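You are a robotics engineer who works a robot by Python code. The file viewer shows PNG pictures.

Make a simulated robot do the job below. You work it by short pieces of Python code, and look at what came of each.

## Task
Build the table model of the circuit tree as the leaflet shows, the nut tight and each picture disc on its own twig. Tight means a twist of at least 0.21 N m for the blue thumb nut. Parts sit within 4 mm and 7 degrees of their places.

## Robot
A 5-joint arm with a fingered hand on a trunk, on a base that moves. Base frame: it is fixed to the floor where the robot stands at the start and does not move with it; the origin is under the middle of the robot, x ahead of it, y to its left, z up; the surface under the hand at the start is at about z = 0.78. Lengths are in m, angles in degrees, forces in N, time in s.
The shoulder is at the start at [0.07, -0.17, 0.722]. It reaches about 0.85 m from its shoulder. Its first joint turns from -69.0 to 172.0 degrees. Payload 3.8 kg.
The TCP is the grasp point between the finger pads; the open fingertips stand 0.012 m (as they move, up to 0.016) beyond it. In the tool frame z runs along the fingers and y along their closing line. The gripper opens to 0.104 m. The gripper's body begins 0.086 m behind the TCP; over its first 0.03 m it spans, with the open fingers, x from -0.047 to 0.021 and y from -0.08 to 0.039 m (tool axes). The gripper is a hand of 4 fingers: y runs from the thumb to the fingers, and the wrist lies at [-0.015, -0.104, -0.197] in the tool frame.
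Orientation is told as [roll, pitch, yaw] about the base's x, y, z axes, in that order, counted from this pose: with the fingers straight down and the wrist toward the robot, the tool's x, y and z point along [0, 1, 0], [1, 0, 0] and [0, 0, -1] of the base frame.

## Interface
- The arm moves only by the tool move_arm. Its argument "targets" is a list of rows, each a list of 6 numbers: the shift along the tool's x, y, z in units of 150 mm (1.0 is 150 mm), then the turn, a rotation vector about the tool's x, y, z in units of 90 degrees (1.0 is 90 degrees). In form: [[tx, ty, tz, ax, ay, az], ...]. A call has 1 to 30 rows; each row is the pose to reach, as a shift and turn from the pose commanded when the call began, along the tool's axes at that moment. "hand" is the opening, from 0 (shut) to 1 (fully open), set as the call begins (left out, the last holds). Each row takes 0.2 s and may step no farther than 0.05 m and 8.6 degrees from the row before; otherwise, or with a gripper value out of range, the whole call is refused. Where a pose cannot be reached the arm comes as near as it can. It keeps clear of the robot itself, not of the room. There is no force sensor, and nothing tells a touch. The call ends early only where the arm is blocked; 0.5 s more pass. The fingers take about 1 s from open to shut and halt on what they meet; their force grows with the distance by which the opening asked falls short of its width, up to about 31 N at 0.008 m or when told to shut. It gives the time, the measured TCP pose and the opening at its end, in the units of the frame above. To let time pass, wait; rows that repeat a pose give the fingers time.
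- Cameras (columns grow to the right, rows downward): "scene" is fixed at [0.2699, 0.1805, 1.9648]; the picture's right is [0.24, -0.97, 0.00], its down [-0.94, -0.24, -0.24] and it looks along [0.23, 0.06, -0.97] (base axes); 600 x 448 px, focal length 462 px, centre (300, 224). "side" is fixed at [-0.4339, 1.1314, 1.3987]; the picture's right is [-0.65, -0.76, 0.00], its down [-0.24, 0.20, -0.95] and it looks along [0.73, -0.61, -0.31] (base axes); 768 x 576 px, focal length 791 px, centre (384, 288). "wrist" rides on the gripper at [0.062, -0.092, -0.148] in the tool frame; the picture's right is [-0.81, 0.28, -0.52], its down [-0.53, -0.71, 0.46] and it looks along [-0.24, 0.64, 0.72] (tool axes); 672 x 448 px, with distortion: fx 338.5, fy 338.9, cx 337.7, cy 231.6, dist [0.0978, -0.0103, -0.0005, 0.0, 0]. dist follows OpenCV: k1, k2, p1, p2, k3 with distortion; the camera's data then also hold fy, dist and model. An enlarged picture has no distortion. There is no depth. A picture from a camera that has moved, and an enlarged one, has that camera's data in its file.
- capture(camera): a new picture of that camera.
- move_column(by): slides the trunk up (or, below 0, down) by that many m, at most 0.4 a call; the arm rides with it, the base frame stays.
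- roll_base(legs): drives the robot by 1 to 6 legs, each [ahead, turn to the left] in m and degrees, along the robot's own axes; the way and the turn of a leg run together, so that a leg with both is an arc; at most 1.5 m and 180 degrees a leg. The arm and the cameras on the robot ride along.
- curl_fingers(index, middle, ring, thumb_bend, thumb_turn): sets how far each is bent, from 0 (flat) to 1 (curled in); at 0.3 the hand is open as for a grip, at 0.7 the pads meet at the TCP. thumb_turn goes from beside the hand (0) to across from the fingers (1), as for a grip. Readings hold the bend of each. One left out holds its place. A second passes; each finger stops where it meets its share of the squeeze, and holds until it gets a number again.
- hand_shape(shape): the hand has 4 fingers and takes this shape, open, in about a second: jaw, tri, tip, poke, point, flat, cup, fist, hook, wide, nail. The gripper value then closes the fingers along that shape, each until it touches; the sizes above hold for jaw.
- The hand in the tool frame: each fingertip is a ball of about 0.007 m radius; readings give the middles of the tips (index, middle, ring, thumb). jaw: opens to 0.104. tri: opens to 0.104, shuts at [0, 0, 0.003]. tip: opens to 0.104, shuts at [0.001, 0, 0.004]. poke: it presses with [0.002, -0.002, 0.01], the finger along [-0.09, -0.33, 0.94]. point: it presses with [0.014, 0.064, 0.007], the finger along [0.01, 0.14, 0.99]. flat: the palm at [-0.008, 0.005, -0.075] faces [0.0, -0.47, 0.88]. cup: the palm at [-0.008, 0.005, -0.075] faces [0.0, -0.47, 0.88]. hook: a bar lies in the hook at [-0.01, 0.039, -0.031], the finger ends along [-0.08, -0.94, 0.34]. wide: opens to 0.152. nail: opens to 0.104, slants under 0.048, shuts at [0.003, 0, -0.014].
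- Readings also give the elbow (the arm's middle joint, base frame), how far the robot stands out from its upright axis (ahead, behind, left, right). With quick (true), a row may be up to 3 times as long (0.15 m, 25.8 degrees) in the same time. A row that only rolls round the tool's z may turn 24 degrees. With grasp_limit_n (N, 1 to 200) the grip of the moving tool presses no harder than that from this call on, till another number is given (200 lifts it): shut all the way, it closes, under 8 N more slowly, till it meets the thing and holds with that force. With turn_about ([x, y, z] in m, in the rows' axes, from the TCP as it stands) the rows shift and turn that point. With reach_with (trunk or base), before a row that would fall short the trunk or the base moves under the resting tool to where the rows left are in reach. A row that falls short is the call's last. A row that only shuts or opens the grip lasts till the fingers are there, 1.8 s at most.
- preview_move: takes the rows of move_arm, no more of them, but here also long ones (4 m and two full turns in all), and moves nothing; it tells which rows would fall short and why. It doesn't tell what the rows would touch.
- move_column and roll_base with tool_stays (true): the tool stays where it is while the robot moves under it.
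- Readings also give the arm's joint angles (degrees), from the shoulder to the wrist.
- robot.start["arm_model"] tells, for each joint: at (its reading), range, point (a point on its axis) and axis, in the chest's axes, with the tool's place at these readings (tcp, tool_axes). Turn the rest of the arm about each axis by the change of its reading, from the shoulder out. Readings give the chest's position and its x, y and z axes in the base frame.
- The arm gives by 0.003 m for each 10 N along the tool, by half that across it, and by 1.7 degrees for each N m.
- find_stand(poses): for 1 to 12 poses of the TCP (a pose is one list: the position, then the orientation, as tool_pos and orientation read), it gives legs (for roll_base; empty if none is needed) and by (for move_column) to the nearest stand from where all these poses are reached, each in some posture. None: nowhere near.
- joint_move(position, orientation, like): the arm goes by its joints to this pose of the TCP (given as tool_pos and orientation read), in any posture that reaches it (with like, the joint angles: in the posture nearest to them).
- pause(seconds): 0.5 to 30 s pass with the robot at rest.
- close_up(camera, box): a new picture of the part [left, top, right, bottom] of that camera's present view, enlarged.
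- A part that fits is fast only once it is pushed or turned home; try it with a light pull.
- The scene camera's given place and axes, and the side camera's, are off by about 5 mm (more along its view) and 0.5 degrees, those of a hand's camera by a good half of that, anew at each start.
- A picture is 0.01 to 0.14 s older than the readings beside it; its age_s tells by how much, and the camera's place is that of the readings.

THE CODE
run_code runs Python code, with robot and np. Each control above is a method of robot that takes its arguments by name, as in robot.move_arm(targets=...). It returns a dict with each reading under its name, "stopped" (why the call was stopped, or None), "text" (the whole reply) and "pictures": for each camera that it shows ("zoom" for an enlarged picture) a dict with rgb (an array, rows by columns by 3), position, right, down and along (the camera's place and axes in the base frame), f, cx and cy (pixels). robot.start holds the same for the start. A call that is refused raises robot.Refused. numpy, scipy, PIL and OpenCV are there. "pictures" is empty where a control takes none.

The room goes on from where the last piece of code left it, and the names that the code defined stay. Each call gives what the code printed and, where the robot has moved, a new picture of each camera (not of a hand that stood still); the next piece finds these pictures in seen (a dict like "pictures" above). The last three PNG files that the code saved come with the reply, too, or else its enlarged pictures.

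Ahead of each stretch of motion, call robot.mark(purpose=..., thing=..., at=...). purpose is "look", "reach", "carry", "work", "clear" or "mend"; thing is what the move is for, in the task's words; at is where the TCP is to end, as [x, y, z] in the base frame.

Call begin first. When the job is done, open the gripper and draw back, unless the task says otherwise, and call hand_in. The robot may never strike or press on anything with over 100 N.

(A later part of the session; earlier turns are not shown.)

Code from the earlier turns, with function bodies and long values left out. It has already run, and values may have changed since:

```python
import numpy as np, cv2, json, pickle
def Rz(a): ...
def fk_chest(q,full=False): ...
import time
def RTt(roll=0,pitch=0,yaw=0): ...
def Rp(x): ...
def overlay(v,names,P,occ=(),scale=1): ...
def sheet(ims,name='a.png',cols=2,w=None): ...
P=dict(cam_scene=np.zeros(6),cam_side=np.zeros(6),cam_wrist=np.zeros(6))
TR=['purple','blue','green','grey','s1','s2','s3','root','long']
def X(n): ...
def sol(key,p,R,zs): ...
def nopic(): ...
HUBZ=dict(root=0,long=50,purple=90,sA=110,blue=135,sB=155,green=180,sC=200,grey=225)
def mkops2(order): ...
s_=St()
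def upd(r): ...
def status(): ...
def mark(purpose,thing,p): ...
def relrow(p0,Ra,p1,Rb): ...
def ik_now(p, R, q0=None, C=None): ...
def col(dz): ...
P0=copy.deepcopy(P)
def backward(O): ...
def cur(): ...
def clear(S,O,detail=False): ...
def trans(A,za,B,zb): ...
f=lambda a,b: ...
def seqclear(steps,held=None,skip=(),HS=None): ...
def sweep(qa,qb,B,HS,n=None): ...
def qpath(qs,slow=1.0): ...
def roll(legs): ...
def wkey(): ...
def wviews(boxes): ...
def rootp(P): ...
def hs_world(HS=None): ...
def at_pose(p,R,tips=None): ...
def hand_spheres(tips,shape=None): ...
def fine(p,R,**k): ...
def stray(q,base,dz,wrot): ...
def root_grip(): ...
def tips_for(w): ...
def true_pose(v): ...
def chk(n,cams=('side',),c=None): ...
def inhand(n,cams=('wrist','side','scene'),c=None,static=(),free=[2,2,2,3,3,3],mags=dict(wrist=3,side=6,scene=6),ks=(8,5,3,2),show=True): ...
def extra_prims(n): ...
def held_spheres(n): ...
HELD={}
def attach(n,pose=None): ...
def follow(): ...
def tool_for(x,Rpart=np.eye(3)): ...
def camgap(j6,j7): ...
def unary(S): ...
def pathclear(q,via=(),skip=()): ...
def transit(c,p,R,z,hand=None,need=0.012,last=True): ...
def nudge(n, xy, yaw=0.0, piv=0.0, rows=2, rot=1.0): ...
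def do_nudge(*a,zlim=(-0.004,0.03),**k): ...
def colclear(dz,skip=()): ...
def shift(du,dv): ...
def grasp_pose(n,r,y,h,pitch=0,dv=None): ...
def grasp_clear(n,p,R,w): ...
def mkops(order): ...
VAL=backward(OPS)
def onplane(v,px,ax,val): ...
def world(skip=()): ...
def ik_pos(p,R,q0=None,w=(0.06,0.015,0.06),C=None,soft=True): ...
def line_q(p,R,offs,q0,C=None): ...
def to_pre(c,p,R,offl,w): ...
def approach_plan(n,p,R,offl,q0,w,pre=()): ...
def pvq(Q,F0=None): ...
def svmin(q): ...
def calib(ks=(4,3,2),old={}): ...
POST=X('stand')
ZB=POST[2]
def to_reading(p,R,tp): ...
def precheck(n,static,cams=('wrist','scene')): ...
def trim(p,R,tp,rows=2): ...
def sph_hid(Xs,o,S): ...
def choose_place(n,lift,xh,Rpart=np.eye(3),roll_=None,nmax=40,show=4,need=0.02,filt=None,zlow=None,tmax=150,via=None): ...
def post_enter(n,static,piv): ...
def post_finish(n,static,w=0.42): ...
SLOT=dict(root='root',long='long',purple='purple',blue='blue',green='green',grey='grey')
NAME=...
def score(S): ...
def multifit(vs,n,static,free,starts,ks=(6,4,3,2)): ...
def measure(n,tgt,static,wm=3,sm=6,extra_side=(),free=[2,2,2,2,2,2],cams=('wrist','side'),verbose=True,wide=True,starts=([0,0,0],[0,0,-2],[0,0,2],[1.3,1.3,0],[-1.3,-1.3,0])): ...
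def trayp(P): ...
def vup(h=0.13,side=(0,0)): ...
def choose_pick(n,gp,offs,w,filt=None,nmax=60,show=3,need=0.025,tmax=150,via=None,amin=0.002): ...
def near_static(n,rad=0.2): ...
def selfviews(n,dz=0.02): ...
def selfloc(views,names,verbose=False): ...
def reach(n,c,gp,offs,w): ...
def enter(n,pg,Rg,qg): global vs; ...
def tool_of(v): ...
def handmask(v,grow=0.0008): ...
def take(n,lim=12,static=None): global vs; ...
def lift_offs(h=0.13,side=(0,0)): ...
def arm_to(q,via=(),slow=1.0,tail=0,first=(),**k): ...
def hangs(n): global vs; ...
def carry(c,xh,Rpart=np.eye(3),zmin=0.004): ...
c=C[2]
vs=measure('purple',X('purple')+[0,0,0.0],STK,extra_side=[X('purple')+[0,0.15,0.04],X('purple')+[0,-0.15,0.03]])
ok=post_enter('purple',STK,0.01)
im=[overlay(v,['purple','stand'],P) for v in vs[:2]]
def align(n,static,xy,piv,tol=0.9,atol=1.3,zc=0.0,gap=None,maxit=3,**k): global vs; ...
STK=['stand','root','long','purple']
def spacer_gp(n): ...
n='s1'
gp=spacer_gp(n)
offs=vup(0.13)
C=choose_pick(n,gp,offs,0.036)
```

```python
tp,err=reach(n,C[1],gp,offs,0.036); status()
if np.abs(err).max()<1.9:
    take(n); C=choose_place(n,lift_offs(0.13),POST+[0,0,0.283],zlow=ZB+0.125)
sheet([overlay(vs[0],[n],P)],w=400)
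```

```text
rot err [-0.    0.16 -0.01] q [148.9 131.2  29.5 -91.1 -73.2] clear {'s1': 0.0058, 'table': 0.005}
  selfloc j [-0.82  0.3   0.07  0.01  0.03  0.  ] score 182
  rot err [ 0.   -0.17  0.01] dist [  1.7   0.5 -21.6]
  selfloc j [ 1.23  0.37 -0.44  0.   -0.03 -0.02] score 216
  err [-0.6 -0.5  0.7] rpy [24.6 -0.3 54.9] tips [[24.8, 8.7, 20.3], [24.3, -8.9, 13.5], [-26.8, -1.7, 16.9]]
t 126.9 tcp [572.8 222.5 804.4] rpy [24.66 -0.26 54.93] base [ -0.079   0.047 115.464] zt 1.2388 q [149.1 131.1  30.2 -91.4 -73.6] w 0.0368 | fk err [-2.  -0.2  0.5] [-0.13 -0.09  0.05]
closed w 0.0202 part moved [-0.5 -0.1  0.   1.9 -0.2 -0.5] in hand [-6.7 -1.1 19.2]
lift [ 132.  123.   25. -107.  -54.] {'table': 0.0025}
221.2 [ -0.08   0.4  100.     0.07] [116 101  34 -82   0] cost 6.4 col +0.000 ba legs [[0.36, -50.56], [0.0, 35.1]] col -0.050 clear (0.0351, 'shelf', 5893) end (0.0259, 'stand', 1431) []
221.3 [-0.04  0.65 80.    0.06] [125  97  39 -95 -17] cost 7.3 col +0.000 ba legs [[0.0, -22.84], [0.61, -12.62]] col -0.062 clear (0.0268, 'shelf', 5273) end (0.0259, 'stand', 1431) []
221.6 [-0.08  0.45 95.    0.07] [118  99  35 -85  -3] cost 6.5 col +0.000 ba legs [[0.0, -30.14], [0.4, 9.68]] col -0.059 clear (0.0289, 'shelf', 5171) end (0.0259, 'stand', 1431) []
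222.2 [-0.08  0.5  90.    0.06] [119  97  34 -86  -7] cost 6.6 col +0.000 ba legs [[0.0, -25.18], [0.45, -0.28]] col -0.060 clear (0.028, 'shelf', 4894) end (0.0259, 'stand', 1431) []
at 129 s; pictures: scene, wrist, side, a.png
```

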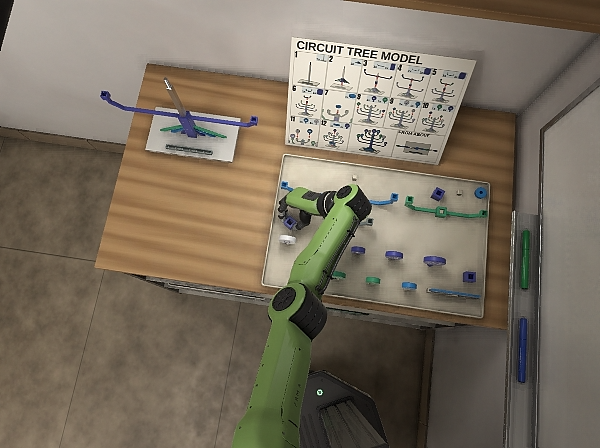

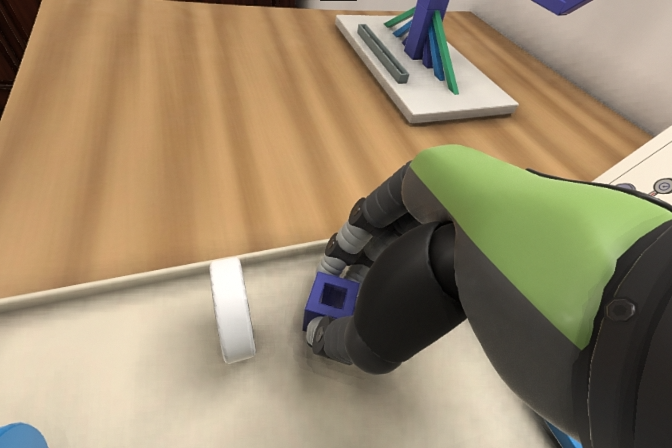

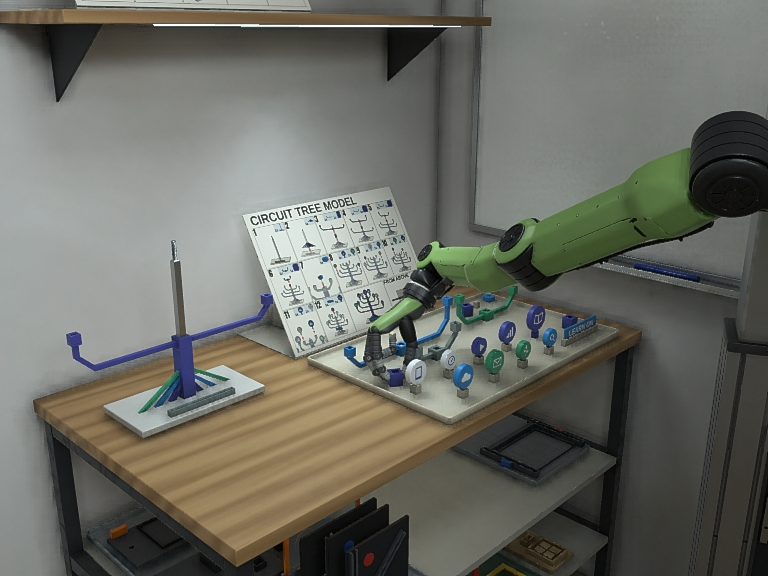

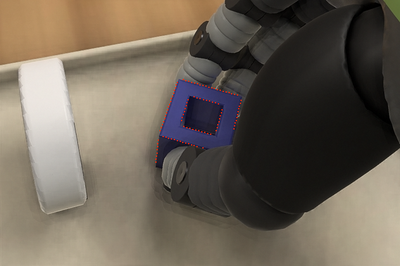

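```python
def place_post(n,c,piv=0.012):
    global vs
    mark('carry',NAME[n],tool_for(POST+[0,0,HUBZ[SLOT[n]]*1e-3])[0])
    carry(c,POST+[0,0,0.283]); vs=measure(n,X(n)+[0,0,-0.005],STK)
    ok=post_enter(n,STK,piv); im=[overlay(v,[n,'stand'],P) for v in vs[:2]]
    if ok: ok=post_finish(n,STK)
    if ok: STK.append(n)
    sheet(im+[overlay(v,[n],P) for v in vs[1:2]],w=400,cols=3); print(ok); return ok
place_post(n,C[3])
```

```text
in-hand change [ 0.6 -1.1 -1.4  0.3  0.4 -0.6]
arm path (0.0344, 'shelf', 1546) [120.3  97.8  33.7 -85.2  -7.1] 1.168
t 137.6 tcp [ 784.2  521.9 1167.2] rpy [25.8  0.1 -2.4] base [-0.081  0.5   90.393] zt 1.2395 q [120.2  97.8  33.5 -84.9  -6.9] w 0.0192 | fk err [-0.2  1.6 -0.6] [-0.08  0.16 -0.11]
s1 [ 781.03  522.05 1145.79    0.65   -0.09    0.59] score 642 j [-0.45 -0.41 -0.66 -0.02  0.05 -0.04]
  off [-1.6  -1.93] ang [ 0.65 -0.09  0.59] gap 77.3
nudge [1.27 1.58] dz 0.7 dq [-0.65 -0.15 -0.3   0.37  0.59]
  off [ 0.5  -1.19] ang [ 0.29 -0.36  0.67] gap 78.8
nudge [-0.38  0.99] dz 2.0 dq [-0.64 -0.15  0.11 -0.24  0.47]
  off [-0.29  0.56] ang [ 0.45 -0.36  0.36] gap 80.4
({'stand': (0.0024, 2038), 'purple': (0.0067, 3634)}, 72)
on shaft: off [-0.25  0.35] ang [ 0.59  0.07 -0.22] z err 1.0
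seated: off [-0.22  0.32] ang [ 0.11 -0.4   0.1 ] z over seat 0.5
True
at 145 s; pictures: scene, wrist, side, a.png
```

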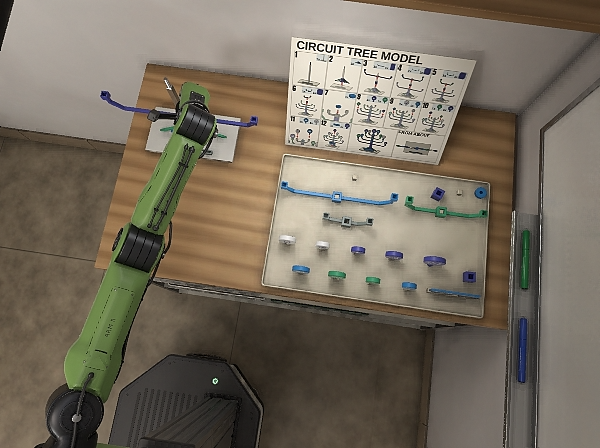

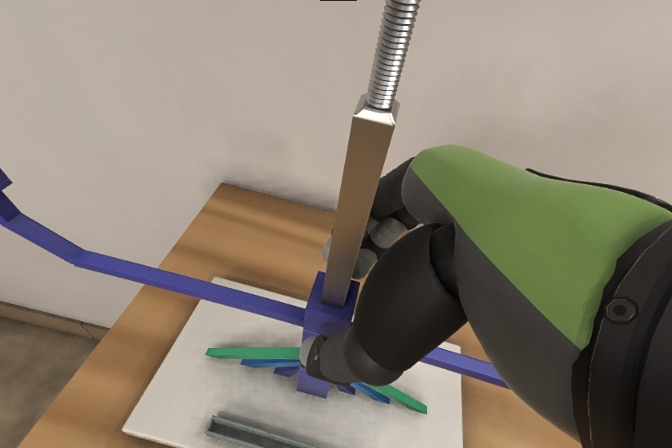

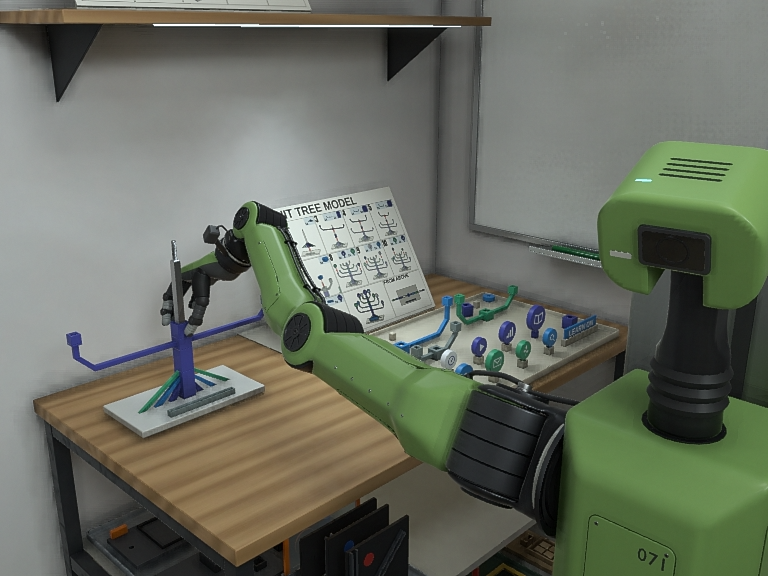

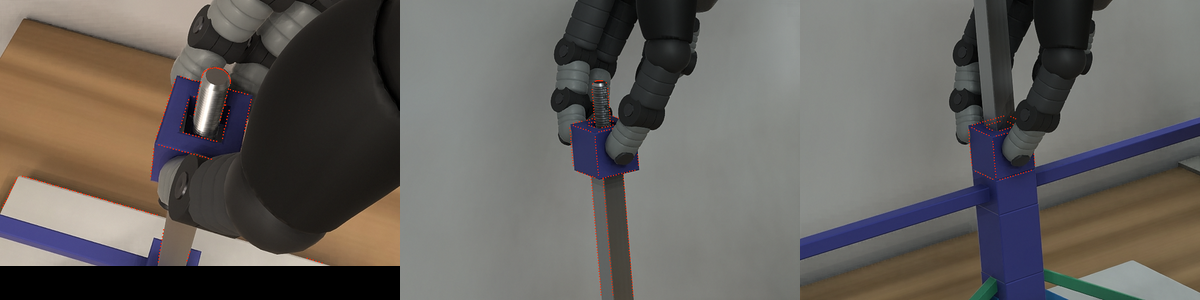

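```python
n='blue'; gp=lambda r,y:grasp_pose(n,22,P[n][3],0.0162)
print(grasp_clear(n,*gp(0,0),0.036))
offs=vup(0.13); C=choose_pick(n,gp,offs,0.036)
tp,err=reach(n,C[0],gp,offs,0.036); status()
if np.abs(err).max()<1.7:
    take(n); C=choose_place(n,lift_offs(0.13),POST+[0,0,0.283],zlow=ZB+0.15)
sheet([overlay(vs[0],[n],P)],w=400)
```

```text
{'table': (0.0021, 23)}
216.9 r25 y0 [-0.08  0.35 80.    0.36] [144 124  20 -69 -52] [140 116  35 -92 -44] cost 5.8 col +0.200 ba legs [[-0.15, 0.0], [0.0, -10.42]] col +0.000 clear (0.0472, 'stand', 31) end (0.1015, 'grey', 58) appr (0.0125, 'grey') []
216.9 r25 y0 [-0.08  0.3  85.    0.41] [148 127  22 -66 -53] [145 120  38 -91 -46] cost 6.2 col +0.241 ba legs [[-0.2, -0.15], [0.0, -5.24]] col +0.000 clear (0.0347, 'shelf', 766) end (0.1013, 'grey', 58) appr (0.0125, 'grey') []
217.8 r25 y0 [-0.08  0.25 90.    0.43] [151 130  25 -63 -54] [151 123  44 -90 -48] cost 6.5 col +0.250 ba legs [[-0.25, 0.0]] col +0.018 clear (0.028, 'shelf', 904) end (0.0834, 'grey', 58) appr (0.0125, 'grey') []
rot err [ 0.02  0.63 -0.02] q [144.  123.7  20.6 -70.3 -51.9] clear {'blue': 0.0066, 'table': 0.002}
  selfloc j [-0.22  0.67 -0.08  0.05  0.02 -0.05] score 421
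  rot err [-0.01 -0.18  0.01] dist [  0.9  -1.8 -22.6]
  selfloc j [-0.13  0.22 -0.31  0.02 -0.01  0.06] score 474
  err [-0.6  0.1 -0.1] rpy [21.9 -0.5  0.1] tips [[24.8, 8.6, 15.3], [24.0, -8.3, 10.6], [-26.2, 0.0, 13.3]]
t 154.1 tcp [660.1 111.  800.2] rpy [21.91 -0.51  0.03] base [-0.079  0.349 80.058] zt 1.1935 q [144.4 123.6  20.8 -69.8 -52.7] w 0.0363 | fk err [-1.8 -0.2 -0.3] [-0.23 -0.01 -0.07]
closed w 0.016 part moved [-1.3  0.2 -0.   1.6  0.2  0.1] in hand [-4.8 -1.  16.2]
lift [141. 116.  36. -92. -45.] {'peg_blue': -0.001, 'table': 0.0025}
209.0 [ -0.08   0.35 100.     0.05] [109  96  33 -82   5] cost 3.0 col +0.000 ba legs [[0.0, 19.94]] col -0.037 clear (0.021, 'stand', 7144) end (0.0258, 'stand', 4634) []
209.2 [-0.08  0.35 95.    0.02] [107  90  35 -85   8] cost 3.0 col +0.000 ba legs [[0.0, 14.94]] col -0.065 clear (0.0251, 'shelf', 8479) end (0.0251, 'shelf', 10) []
209.4 [-0.08  0.4  95.    0.03] [110  94  36 -86   2] cost 3.9 col +0.000 ba legs [[0.0, 7.36], [0.05, 7.58]] col -0.052 clear (0.0264, 'stand', 6211) end (0.0259, 'stand', 4635) []
210.2 [-0.08  0.35 90.   -0.  ] [106  84  35 -87  10] cost 4.0 col -0.036 ba legs [[0.0, 9.94]] col -0.050 clear (0.0334, 'stand', 5924) end (0.0258, 'stand', 4634) []
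at 156 s; pictures: scene, wrist, side, a.png
```

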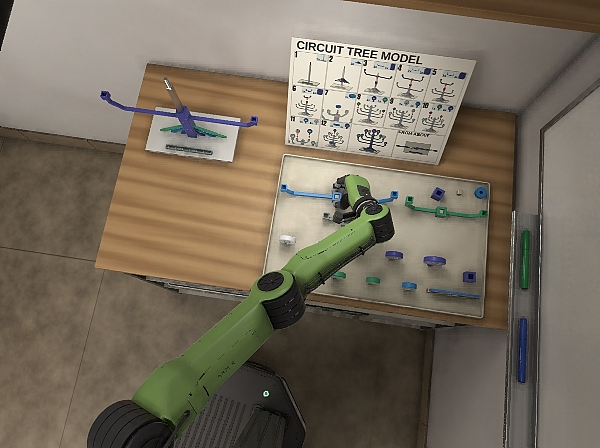

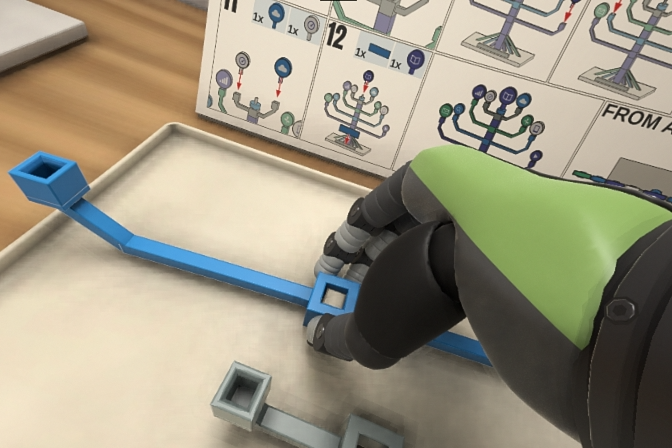

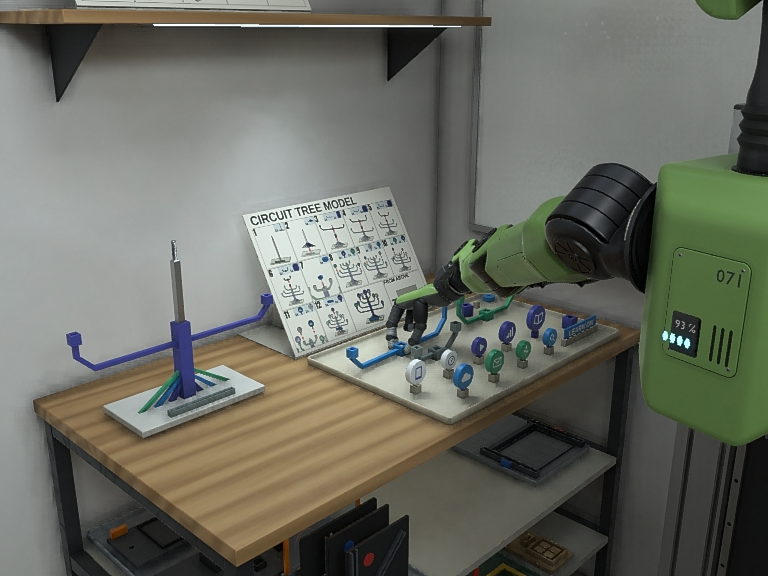

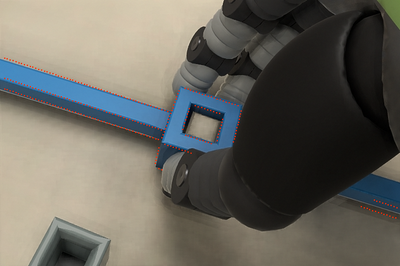

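```python
place_post(n,C[1],0.01)
```

```text
in-hand change [-0.8 -1.1 -0.6  0.1 -0.1 -0.2]
arm path (0.0255, 'shelf', 5331) [106.8  89.8  34.5 -84.9   7.9] 1.175
t 161.3 tcp [ 782.7  519.6 1177. ] rpy [22.  -0.4 -1.8] base [-0.08   0.349 94.91 ] zt 1.1941 q [107.   89.9  34.7 -85.    8. ] w 0.0162 | fk err [ 0.1 -1.2 -0.5] [-0.01  0.08  0.01]
blue [ 782.13  521.65 1158.71    1.52   -0.87   -0.16] score 1068 j [ 0.42 -0.12 -0.08 -0.07 -0.04  0.05]
  off [-0.64 -2.18] ang [ 1.52 -0.87 -0.16] gap 90.2
nudge [0.57 1.73] dz -2.8 dq [-1.07 -0.01 -0.57  0.22  2.  ]
  off [0.46 0.67] ang [ 0.28 -0.53 -1.05] gap 86.5
({'stand': (0.003, 1978), 's1': (0.0035, 3346)}, 72)
on shaft: off [0.13 0.09] ang [-0.49 -1.81 -0.56] z err 1.7
seated: off [0.39 0.36] ang [-0.14 -2.44 -0.05] z over seat 0.7
True
at 168 s; pictures: scene, wrist, side, a.png
```

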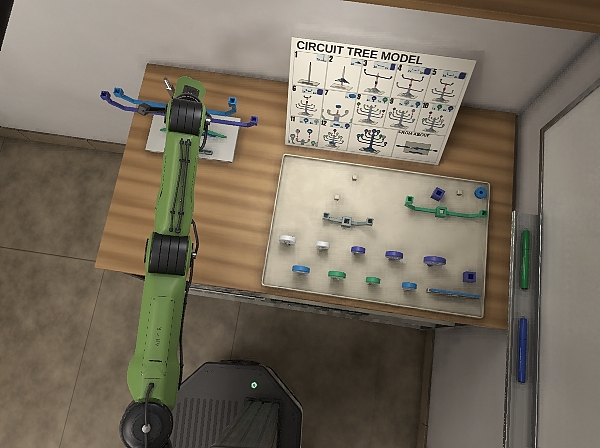

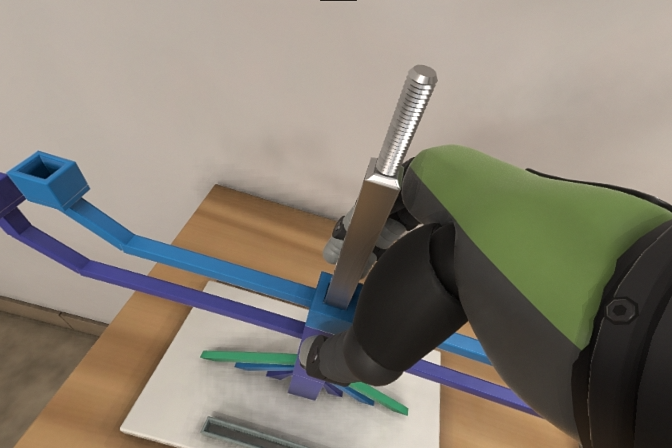

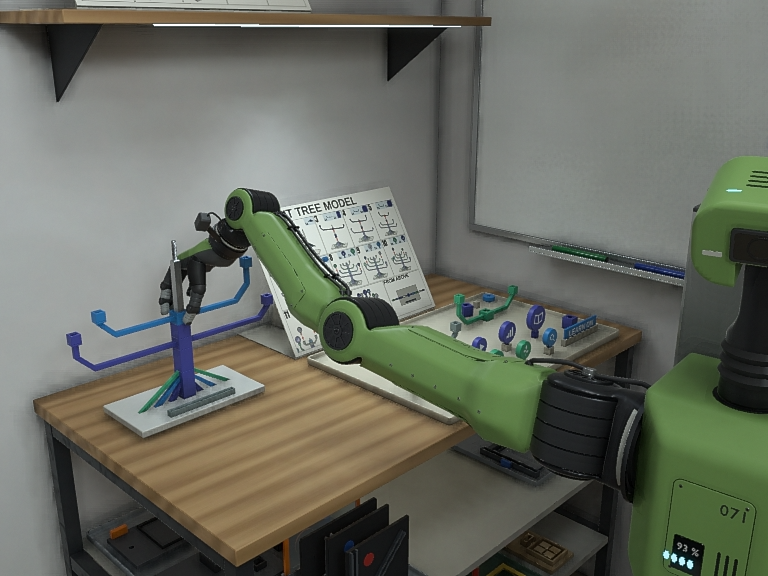

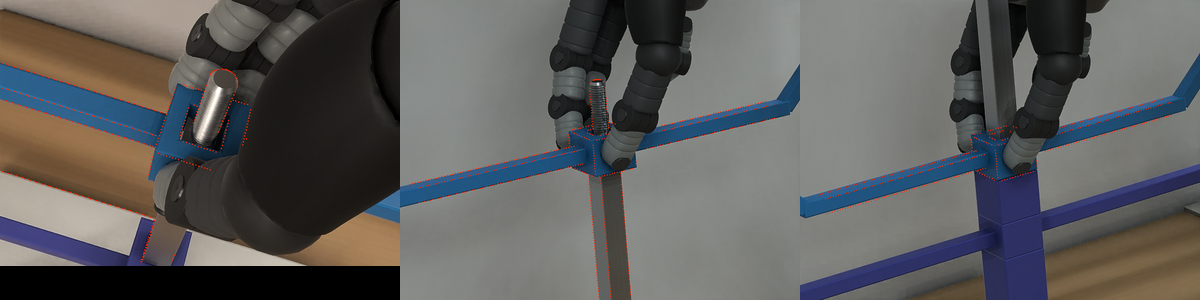

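```python
n='s3'; gp=spacer_gp(n); print(P[n],P0[n])
for l in VAL[n]:
    p,R=gp(l['r'],l['y']); print(round(l['y']),len(l['A']),round(l['va'].min(),1),grasp_clear(n,p,R,0.036),clear(at_pose(p,R,tips_for(0.036)),world((n,)),True))
for y in(-179,-89,91):
  for r in(18,25,32,-30,-38):
    p,R=grasp_pose(n,r,y,0.0195); print(y,r,{k:v[0] for k,v in grasp_clear(n,p,R,0.036).items()})
nopic()
```

```text
[ 499.9172 -244.6301  783.7998    1.6615    0.        0.    ] [ 499.8709 -246.0026  783.8174    1.5099    0.        0.    ]
-178 6 196.1 {'plate': (-0.005, 18), 'h_plate': (0.0026, 22), 'table': (0.0051, 23)} {'plate': (-0.005, 18), 'h_plate': (0.0026, 22), 'table': (0.0051, 23)}
-88 436 193.3 {'plate': (-0.0032, 28), 'tray': (0.0026, 22), 'ledge': (-0.0091, 1052), 'table': (0.0051, 23)} {'plate': (-0.0032, 28), 'tray': (0.0026, 22), 'table': (0.0051, 23)}
-179 18 {'plate': -0.0048, 'h_plate': 0.0033, 'table': 0.0059}
-179 25 {'plate': -0.005, 'h_plate': 0.0027, 'table': 0.0051}
-179 32 {'book': 0.0083, 'plate': -0.0073, 'h_plate': 0.0014, 'table': 0.0043}
-179 -30 {'plate': -0.0045, 'h_plate': 0.0031, 'wall': -0.024, 'ledge': -0.0322, 'table': 0.0048}
-179 -38 {'plate': -0.0038, 'h_plate': 0.0014, 'wall': -0.024, 'ledge': -0.04, 'table': 0.004}
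-89 18 {'plate': 0.0024, 'tray': 0.0037, 'ledge': -0.0086, 'table': 0.0059}
-89 25 {'plate': -0.0035, 'tray': 0.0027, 'ledge': -0.0087, 'table': 0.0051}
-89 32 {'plate': -0.0081, 'tray': 0.0017, 'ledge': -0.0087, 'table': 0.0043}
-89 -30 {'tray': 0.003, 'ledge': -0.0095, 'table': 0.0048}
-89 -38 {'tray': 0.002, 'ledge': -0.0095, 'table': 0.004}
91 18 {'tray': 0.0047, 'wall': -0.0188, 'ledge': -0.0316, 'table': 0.0059}
91 25 {'tray': 0.0048, 'wall': -0.0185, 'ledge': -0.04, 'table': 0.0051}
91 32 {'tray': 0.0048, 'wall': -0.0181, 'ledge': -0.04, 'table': 0.0043}
91 -30 {'plate': 0.0101, 'tray': 0.005, 'wall': -0.021, 'ledge': -0.0322, 'table': 0.0048}
91 -38 {'plate': 0.0051, 'tray': 0.0051, 'wall': -0.0212, 'ledge': -0.04, 'table': 0.004}
at 168 s; pictures: a.png
```

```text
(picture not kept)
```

```python
ORDER=('s1','s2','s3'); SLOT.update(zip(ORDER,('sA','sB','sC')))
_mk=mkops
def mkops(order):
    O=_mk(order); out=[]
    for n,opts,za,zb in O:
        if n=='s3': opts=[(10,P0[n][3]-90,sol((n,10,-1,'g'),np.array(P0[n][:3])*1e-3,RTt(10,0,P0[n][3]-90),[0.803]),sol(('post',10,'sC'),POST,RTt(10),[1.01,1.10]))]
        out.append((n,opts,za,zb))
    return out
t=time.time(); OPS=mkops2(ORDER); VAL=backward(OPS); print(time.time()-t)
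n='s2'; gp=spacer_gp(n)
for l in VAL[n]:
    p,R=gp(l['r'],l['y']); print(round(l['y']),len(l['A']),round(l['va'].min(),1),grasp_clear(n,p,R,0.036))
nopic()
```

```text
13.725030660629272
-111 86 195.2 {'green': (0.0025, 20), 'table': (0.0051, 23)}
-21 238 190.2 {'green': (0.0012, 46), 'peg_green': (0.0109, 46), 'table': (0.0051, 23)}
at 168 s; pictures: a.png
```

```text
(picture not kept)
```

```python
def gp(r,y): p,R=spacer_gp(n)(r,y); return p+R[:,1]*0.0006,R
print(grasp_clear(n,*gp(25,-21.2),0.032))
offs=vup(0.13,(-0.01,0.01)); C=choose_pick(n,gp,offs,0.032,filt=lambda s,l:l['y']>-50)
tp,err=reach(n,C[0],gp,offs,0.032); status()
if np.abs(err).max()<1.9:
    take(n); C=choose_place(n,lift_offs(0.13),POST+[0,0,0.283],zlow=ZB+0.17)
sheet([overlay(vs[0],[n,'green'],P)],w=400)
```

```text
{'green': (0.0015, 46), 'peg_green': (0.0114, 46), 'table': (0.0051, 23)}
58 approaches too close [(0.0015, 'green'), (0.0015, 'green')]
Traceback (most recent call last):
  File "code94", line 5, in <module>
    tp,err=reach(n,C[0],gp,offs,0.032); status()
                   ~^^^
IndexError: list index out of range
at 168 s; pictures: none, as the robot has not moved
```

```python
best=None
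for h in(0.0195,0.0205):
  for pi in(0,3):
    for dv in(-0.0016,0):
        p,R=grasp_pose(n,23,P[n][3],h,pi,dv); p=p+R[:,1]*0.0008; print(h,pi,dv,grasp_clear(n,p,R,0.032).get('green'))
def gp(r,y): p,R=grasp_pose(n,23,P[n][3],0.0205,0,-0.0005); return p+R[:,1]*0.0008,R
C=choose_pick(n,gp,offs,0.032,filt=lambda s,l:l['y']>-50,amin=0.0015)
tp,err=reach(n,C[0],gp,offs,0.032); status()
if np.abs(err).max()<1.9:
    take(n); C=choose_place(n,lift_offs(0.13),POST+[0,0,0.283],zlow=ZB+0.17)
sheet([overlay(vs[0],[n,'green'],P)],w=400)
```

```text
0.0195 0 -0.0016 (0.0017, 46)
0.0195 0 0 (0.0031, 46)
0.0195 3 -0.0016 (0.0025, 46)
0.0195 3 0 (0.0039, 46)
0.0205 0 -0.0016 (0.0022, 46)
0.0205 0 0 (0.0035, 46)
0.0205 3 -0.0016 (0.0031, 46)
0.0205 3 0 (0.0044, 46)
201.1 r25 y-21 [-0.04  0.15 80.    0.37] [142 125  22 -60 -36] [141 119  42 -87 -31] cost 7.9 col +0.175 ba legs [[-0.2, 13.37], [0.0, -28.27]] col +0.052 clear (0.0376, 'stand', 721) end (0.0536, 'green', 58) appr (0.0031, 'green') []
202.1 r25 y-21 [-0.04  0.05 95.    0.36] [147 132  42 -66 -32] [145 126  60 -90 -28] cost 7.6 col +0.200 ba legs [[0.0, 5.67], [-0.3, -5.57]] col +0.030 clear (0.026, 'shelf', 1318) end (0.06, 'leaflet', 11) appr (0.0031, 'green') []
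202.1 r25 y-21 [ 0.    0.1  90.    0.37] [152 132  48 -72 -39] [150 126  65 -95 -34] cost 8.4 col +0.175 ba legs [[-0.27, 26.1], [0.0, -31.0]] col +0.065 clear (0.0387, 'stand', 1273) end (0.0462, 's2', 34) appr (0.0031, 'green') []
rot err [ 0.09  2.1  -0.09] q [144.6 125.   24.8 -62.1 -37.1] clear {'green': 0.0029, 's2': 0.0037, 'table': 0.006}
  selfloc j [-0.48  0.08  0.08  0.01  0.01 -0.01] score 303
  rot err [ 0.07  1.57 -0.07] dist [  2.   -2.  -19.7]
  selfloc j [-0.33  0.93 -0.13  0.03 -0.01  0.05] score 321
  err [1.1 0.2 2.5] rpy [ 24.8  -0.1 -21. ] tips [[24.9, 9.4, 22.6], [25.1, -7.2, 15.6], [-22.1, 0.8, 21.3]]
t 180.4 tcp [ 709.1 -151.5  806.9] rpy [ 24.77  -0.12 -21.02] base [-0.038  0.147 79.357] zt 1.1919 q [144.2 124.8  24.4 -61.5 -36.7] w 0.0335 | fk err [-1.7 -0.5 -0.7] [-0.16  0.14 -0.02]
at 180 s; pictures: scene, wrist, side, a.png
```

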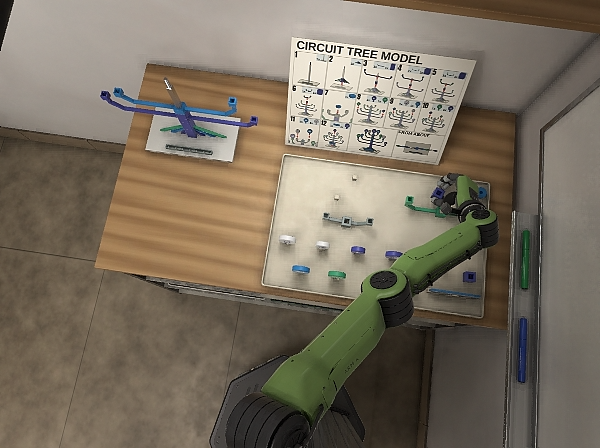

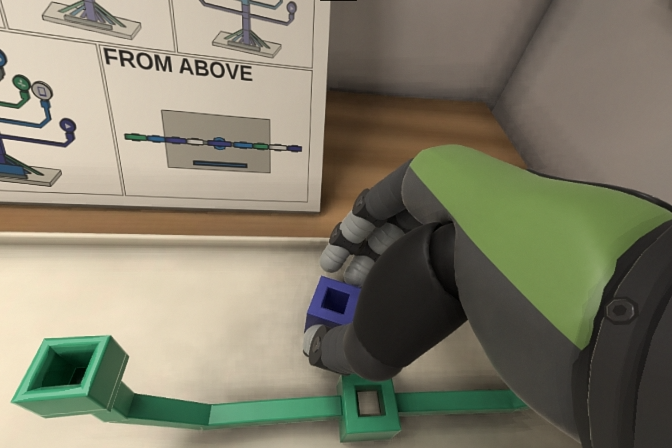

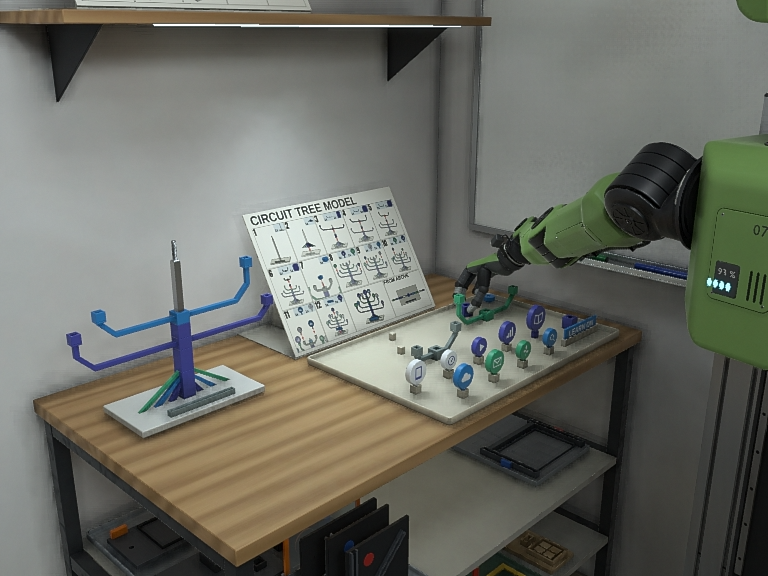

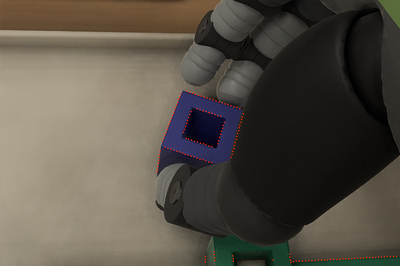

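```python
col(-0.0022); take(n); C=choose_place(n,lift_offs(0.13),POST+[0,0,0.283],zlow=ZB+0.17); nopic()
```

```text
closed w 0.0219 part moved [ 0.4 -0.5  0.  -1.4  0.2  0.1] in hand [-8.4 -1.  20. ]
lift [139. 118.  39. -84. -29.] {'green': 0.0072, 'table': 0.0025}
191.9 [ -0.04   0.5  100.     0.1 ] [125 109  47 -93 -15] cost 5.5 col +0.022 ab legs [[0.36, 19.44]] col +0.000 clear (0.0246, 'stand', 2326) end (0.0246, 'stand', 87) []
192.5 [-0.04  0.15 80.   -0.01] [ 96  55  30 -80  30] cost 1.7 col -0.084 ba legs [] col +0.000 clear (0.0247, 'stand', 2234) end (0.0247, 'stand', 88) []
192.8 [ -0.04   0.45 100.     0.04] [120 103  48 -96  -7] cost 5.3 col -0.033 ab legs [[0.3, 19.35]] col +0.000 clear (0.0246, 'stand', 2419) end (0.0246, 'stand', 87) []
193.9 [ -0.04   0.15 115.     0.07] [104  99  26 -72  17] cost 4.7 col -0.004 ab legs [[0.0, 35.64]] col +0.000 clear (0.0252, 'stand', 3340) end (0.0252, 'stand', 88) []
at 182 s; pictures: scene, wrist, side, a.png
```

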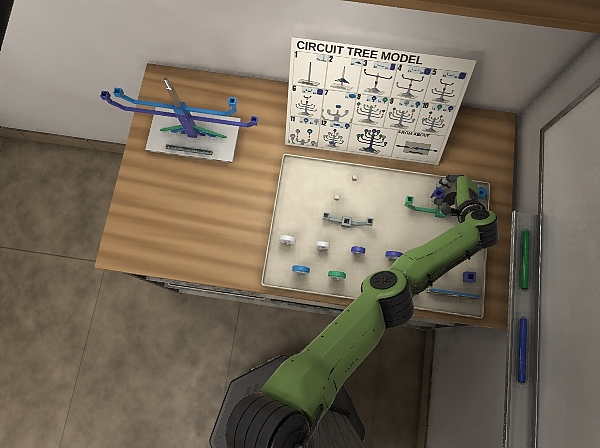

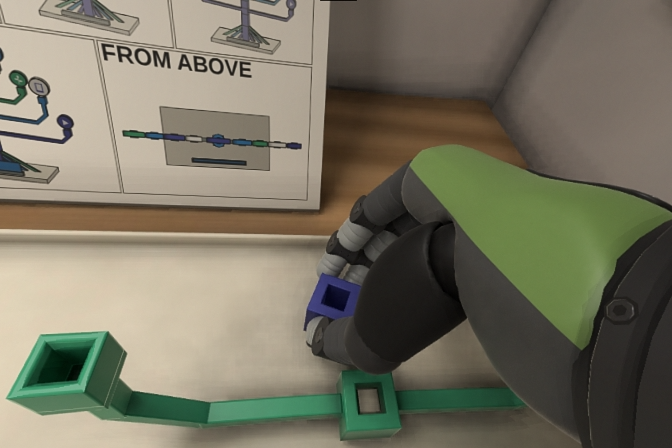

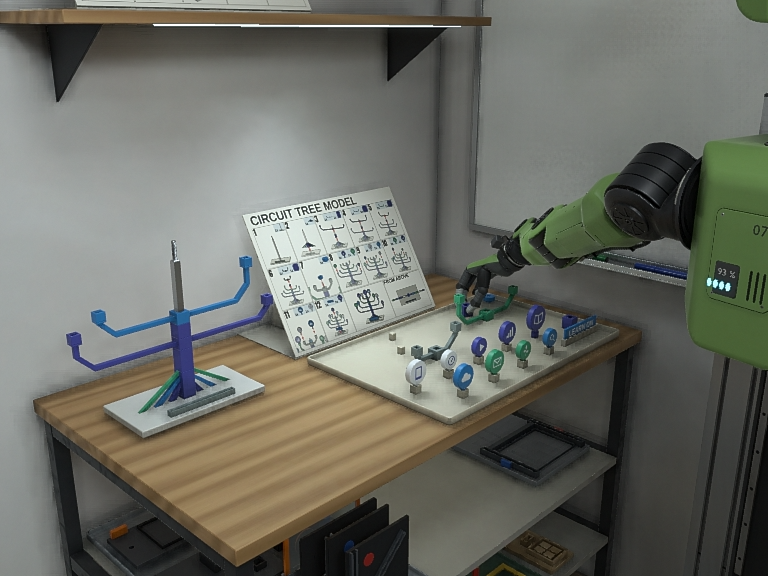

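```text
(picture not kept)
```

```python
place_post(n,C[3])
```

```text
z at arrival +25.6
  in-hand change [-0.7 -0.8 -0.2 -0.1  0.5 -0.1]
t 187.4 tcp [ 781.2  416.1 1074.1] rpy [26.4 -0.3 10. ] base [ -0.038   0.147 114.77 ] zt 1.1927 q [121.8 107.5  35.6 -80.4  -6.3] w 0.0179 | fk err [-0.6 -0.7 -1.4] [-0.08  0.03 -0.03]
s2 [ 779.31  417.09 1052.66    9.48    0.25    1.89] score 1444 j [-0.52 -1.25 -0.36 -0.03  0.03  0.05]
  off [  -3.18 -107.14] ang [9.48 0.25 1.89] gap -15.9
nudge [  3.02 107.32] dz 48.1 dq [-18.08  -8.83  -9.38   8.53  23.69]
Traceback (most recent call last):
  File "code97", line 1, in <module>
    place_post(n,C[3])
    ~~~~~~~~~~^^^^^^^^
  File "code89", line 6, in place_post
    ok=post_enter(n,STK,piv); im=[overlay(v,[n,'stand'],P) for v in vs[:2]]
  File "code76", line 15, in post_enter
    ok=align(n,static,P['stand'][:2]+BIAS,piv,gap=lambda:X(n)[2]-ZB-0.2752)
  File "code87", line 11, in align
    upd(robot.move_arm(targets=[row]*2)); follow()
        ~~~~~~~~~~~~~~^^^^^^^^^^^^^^^^^
Refused: row 1 steps farther than a row can; nothing moved
at 187 s; pictures: scene, wrist, side, 525_zoom.png, 526_zoom.png, 527_zoom.png
```

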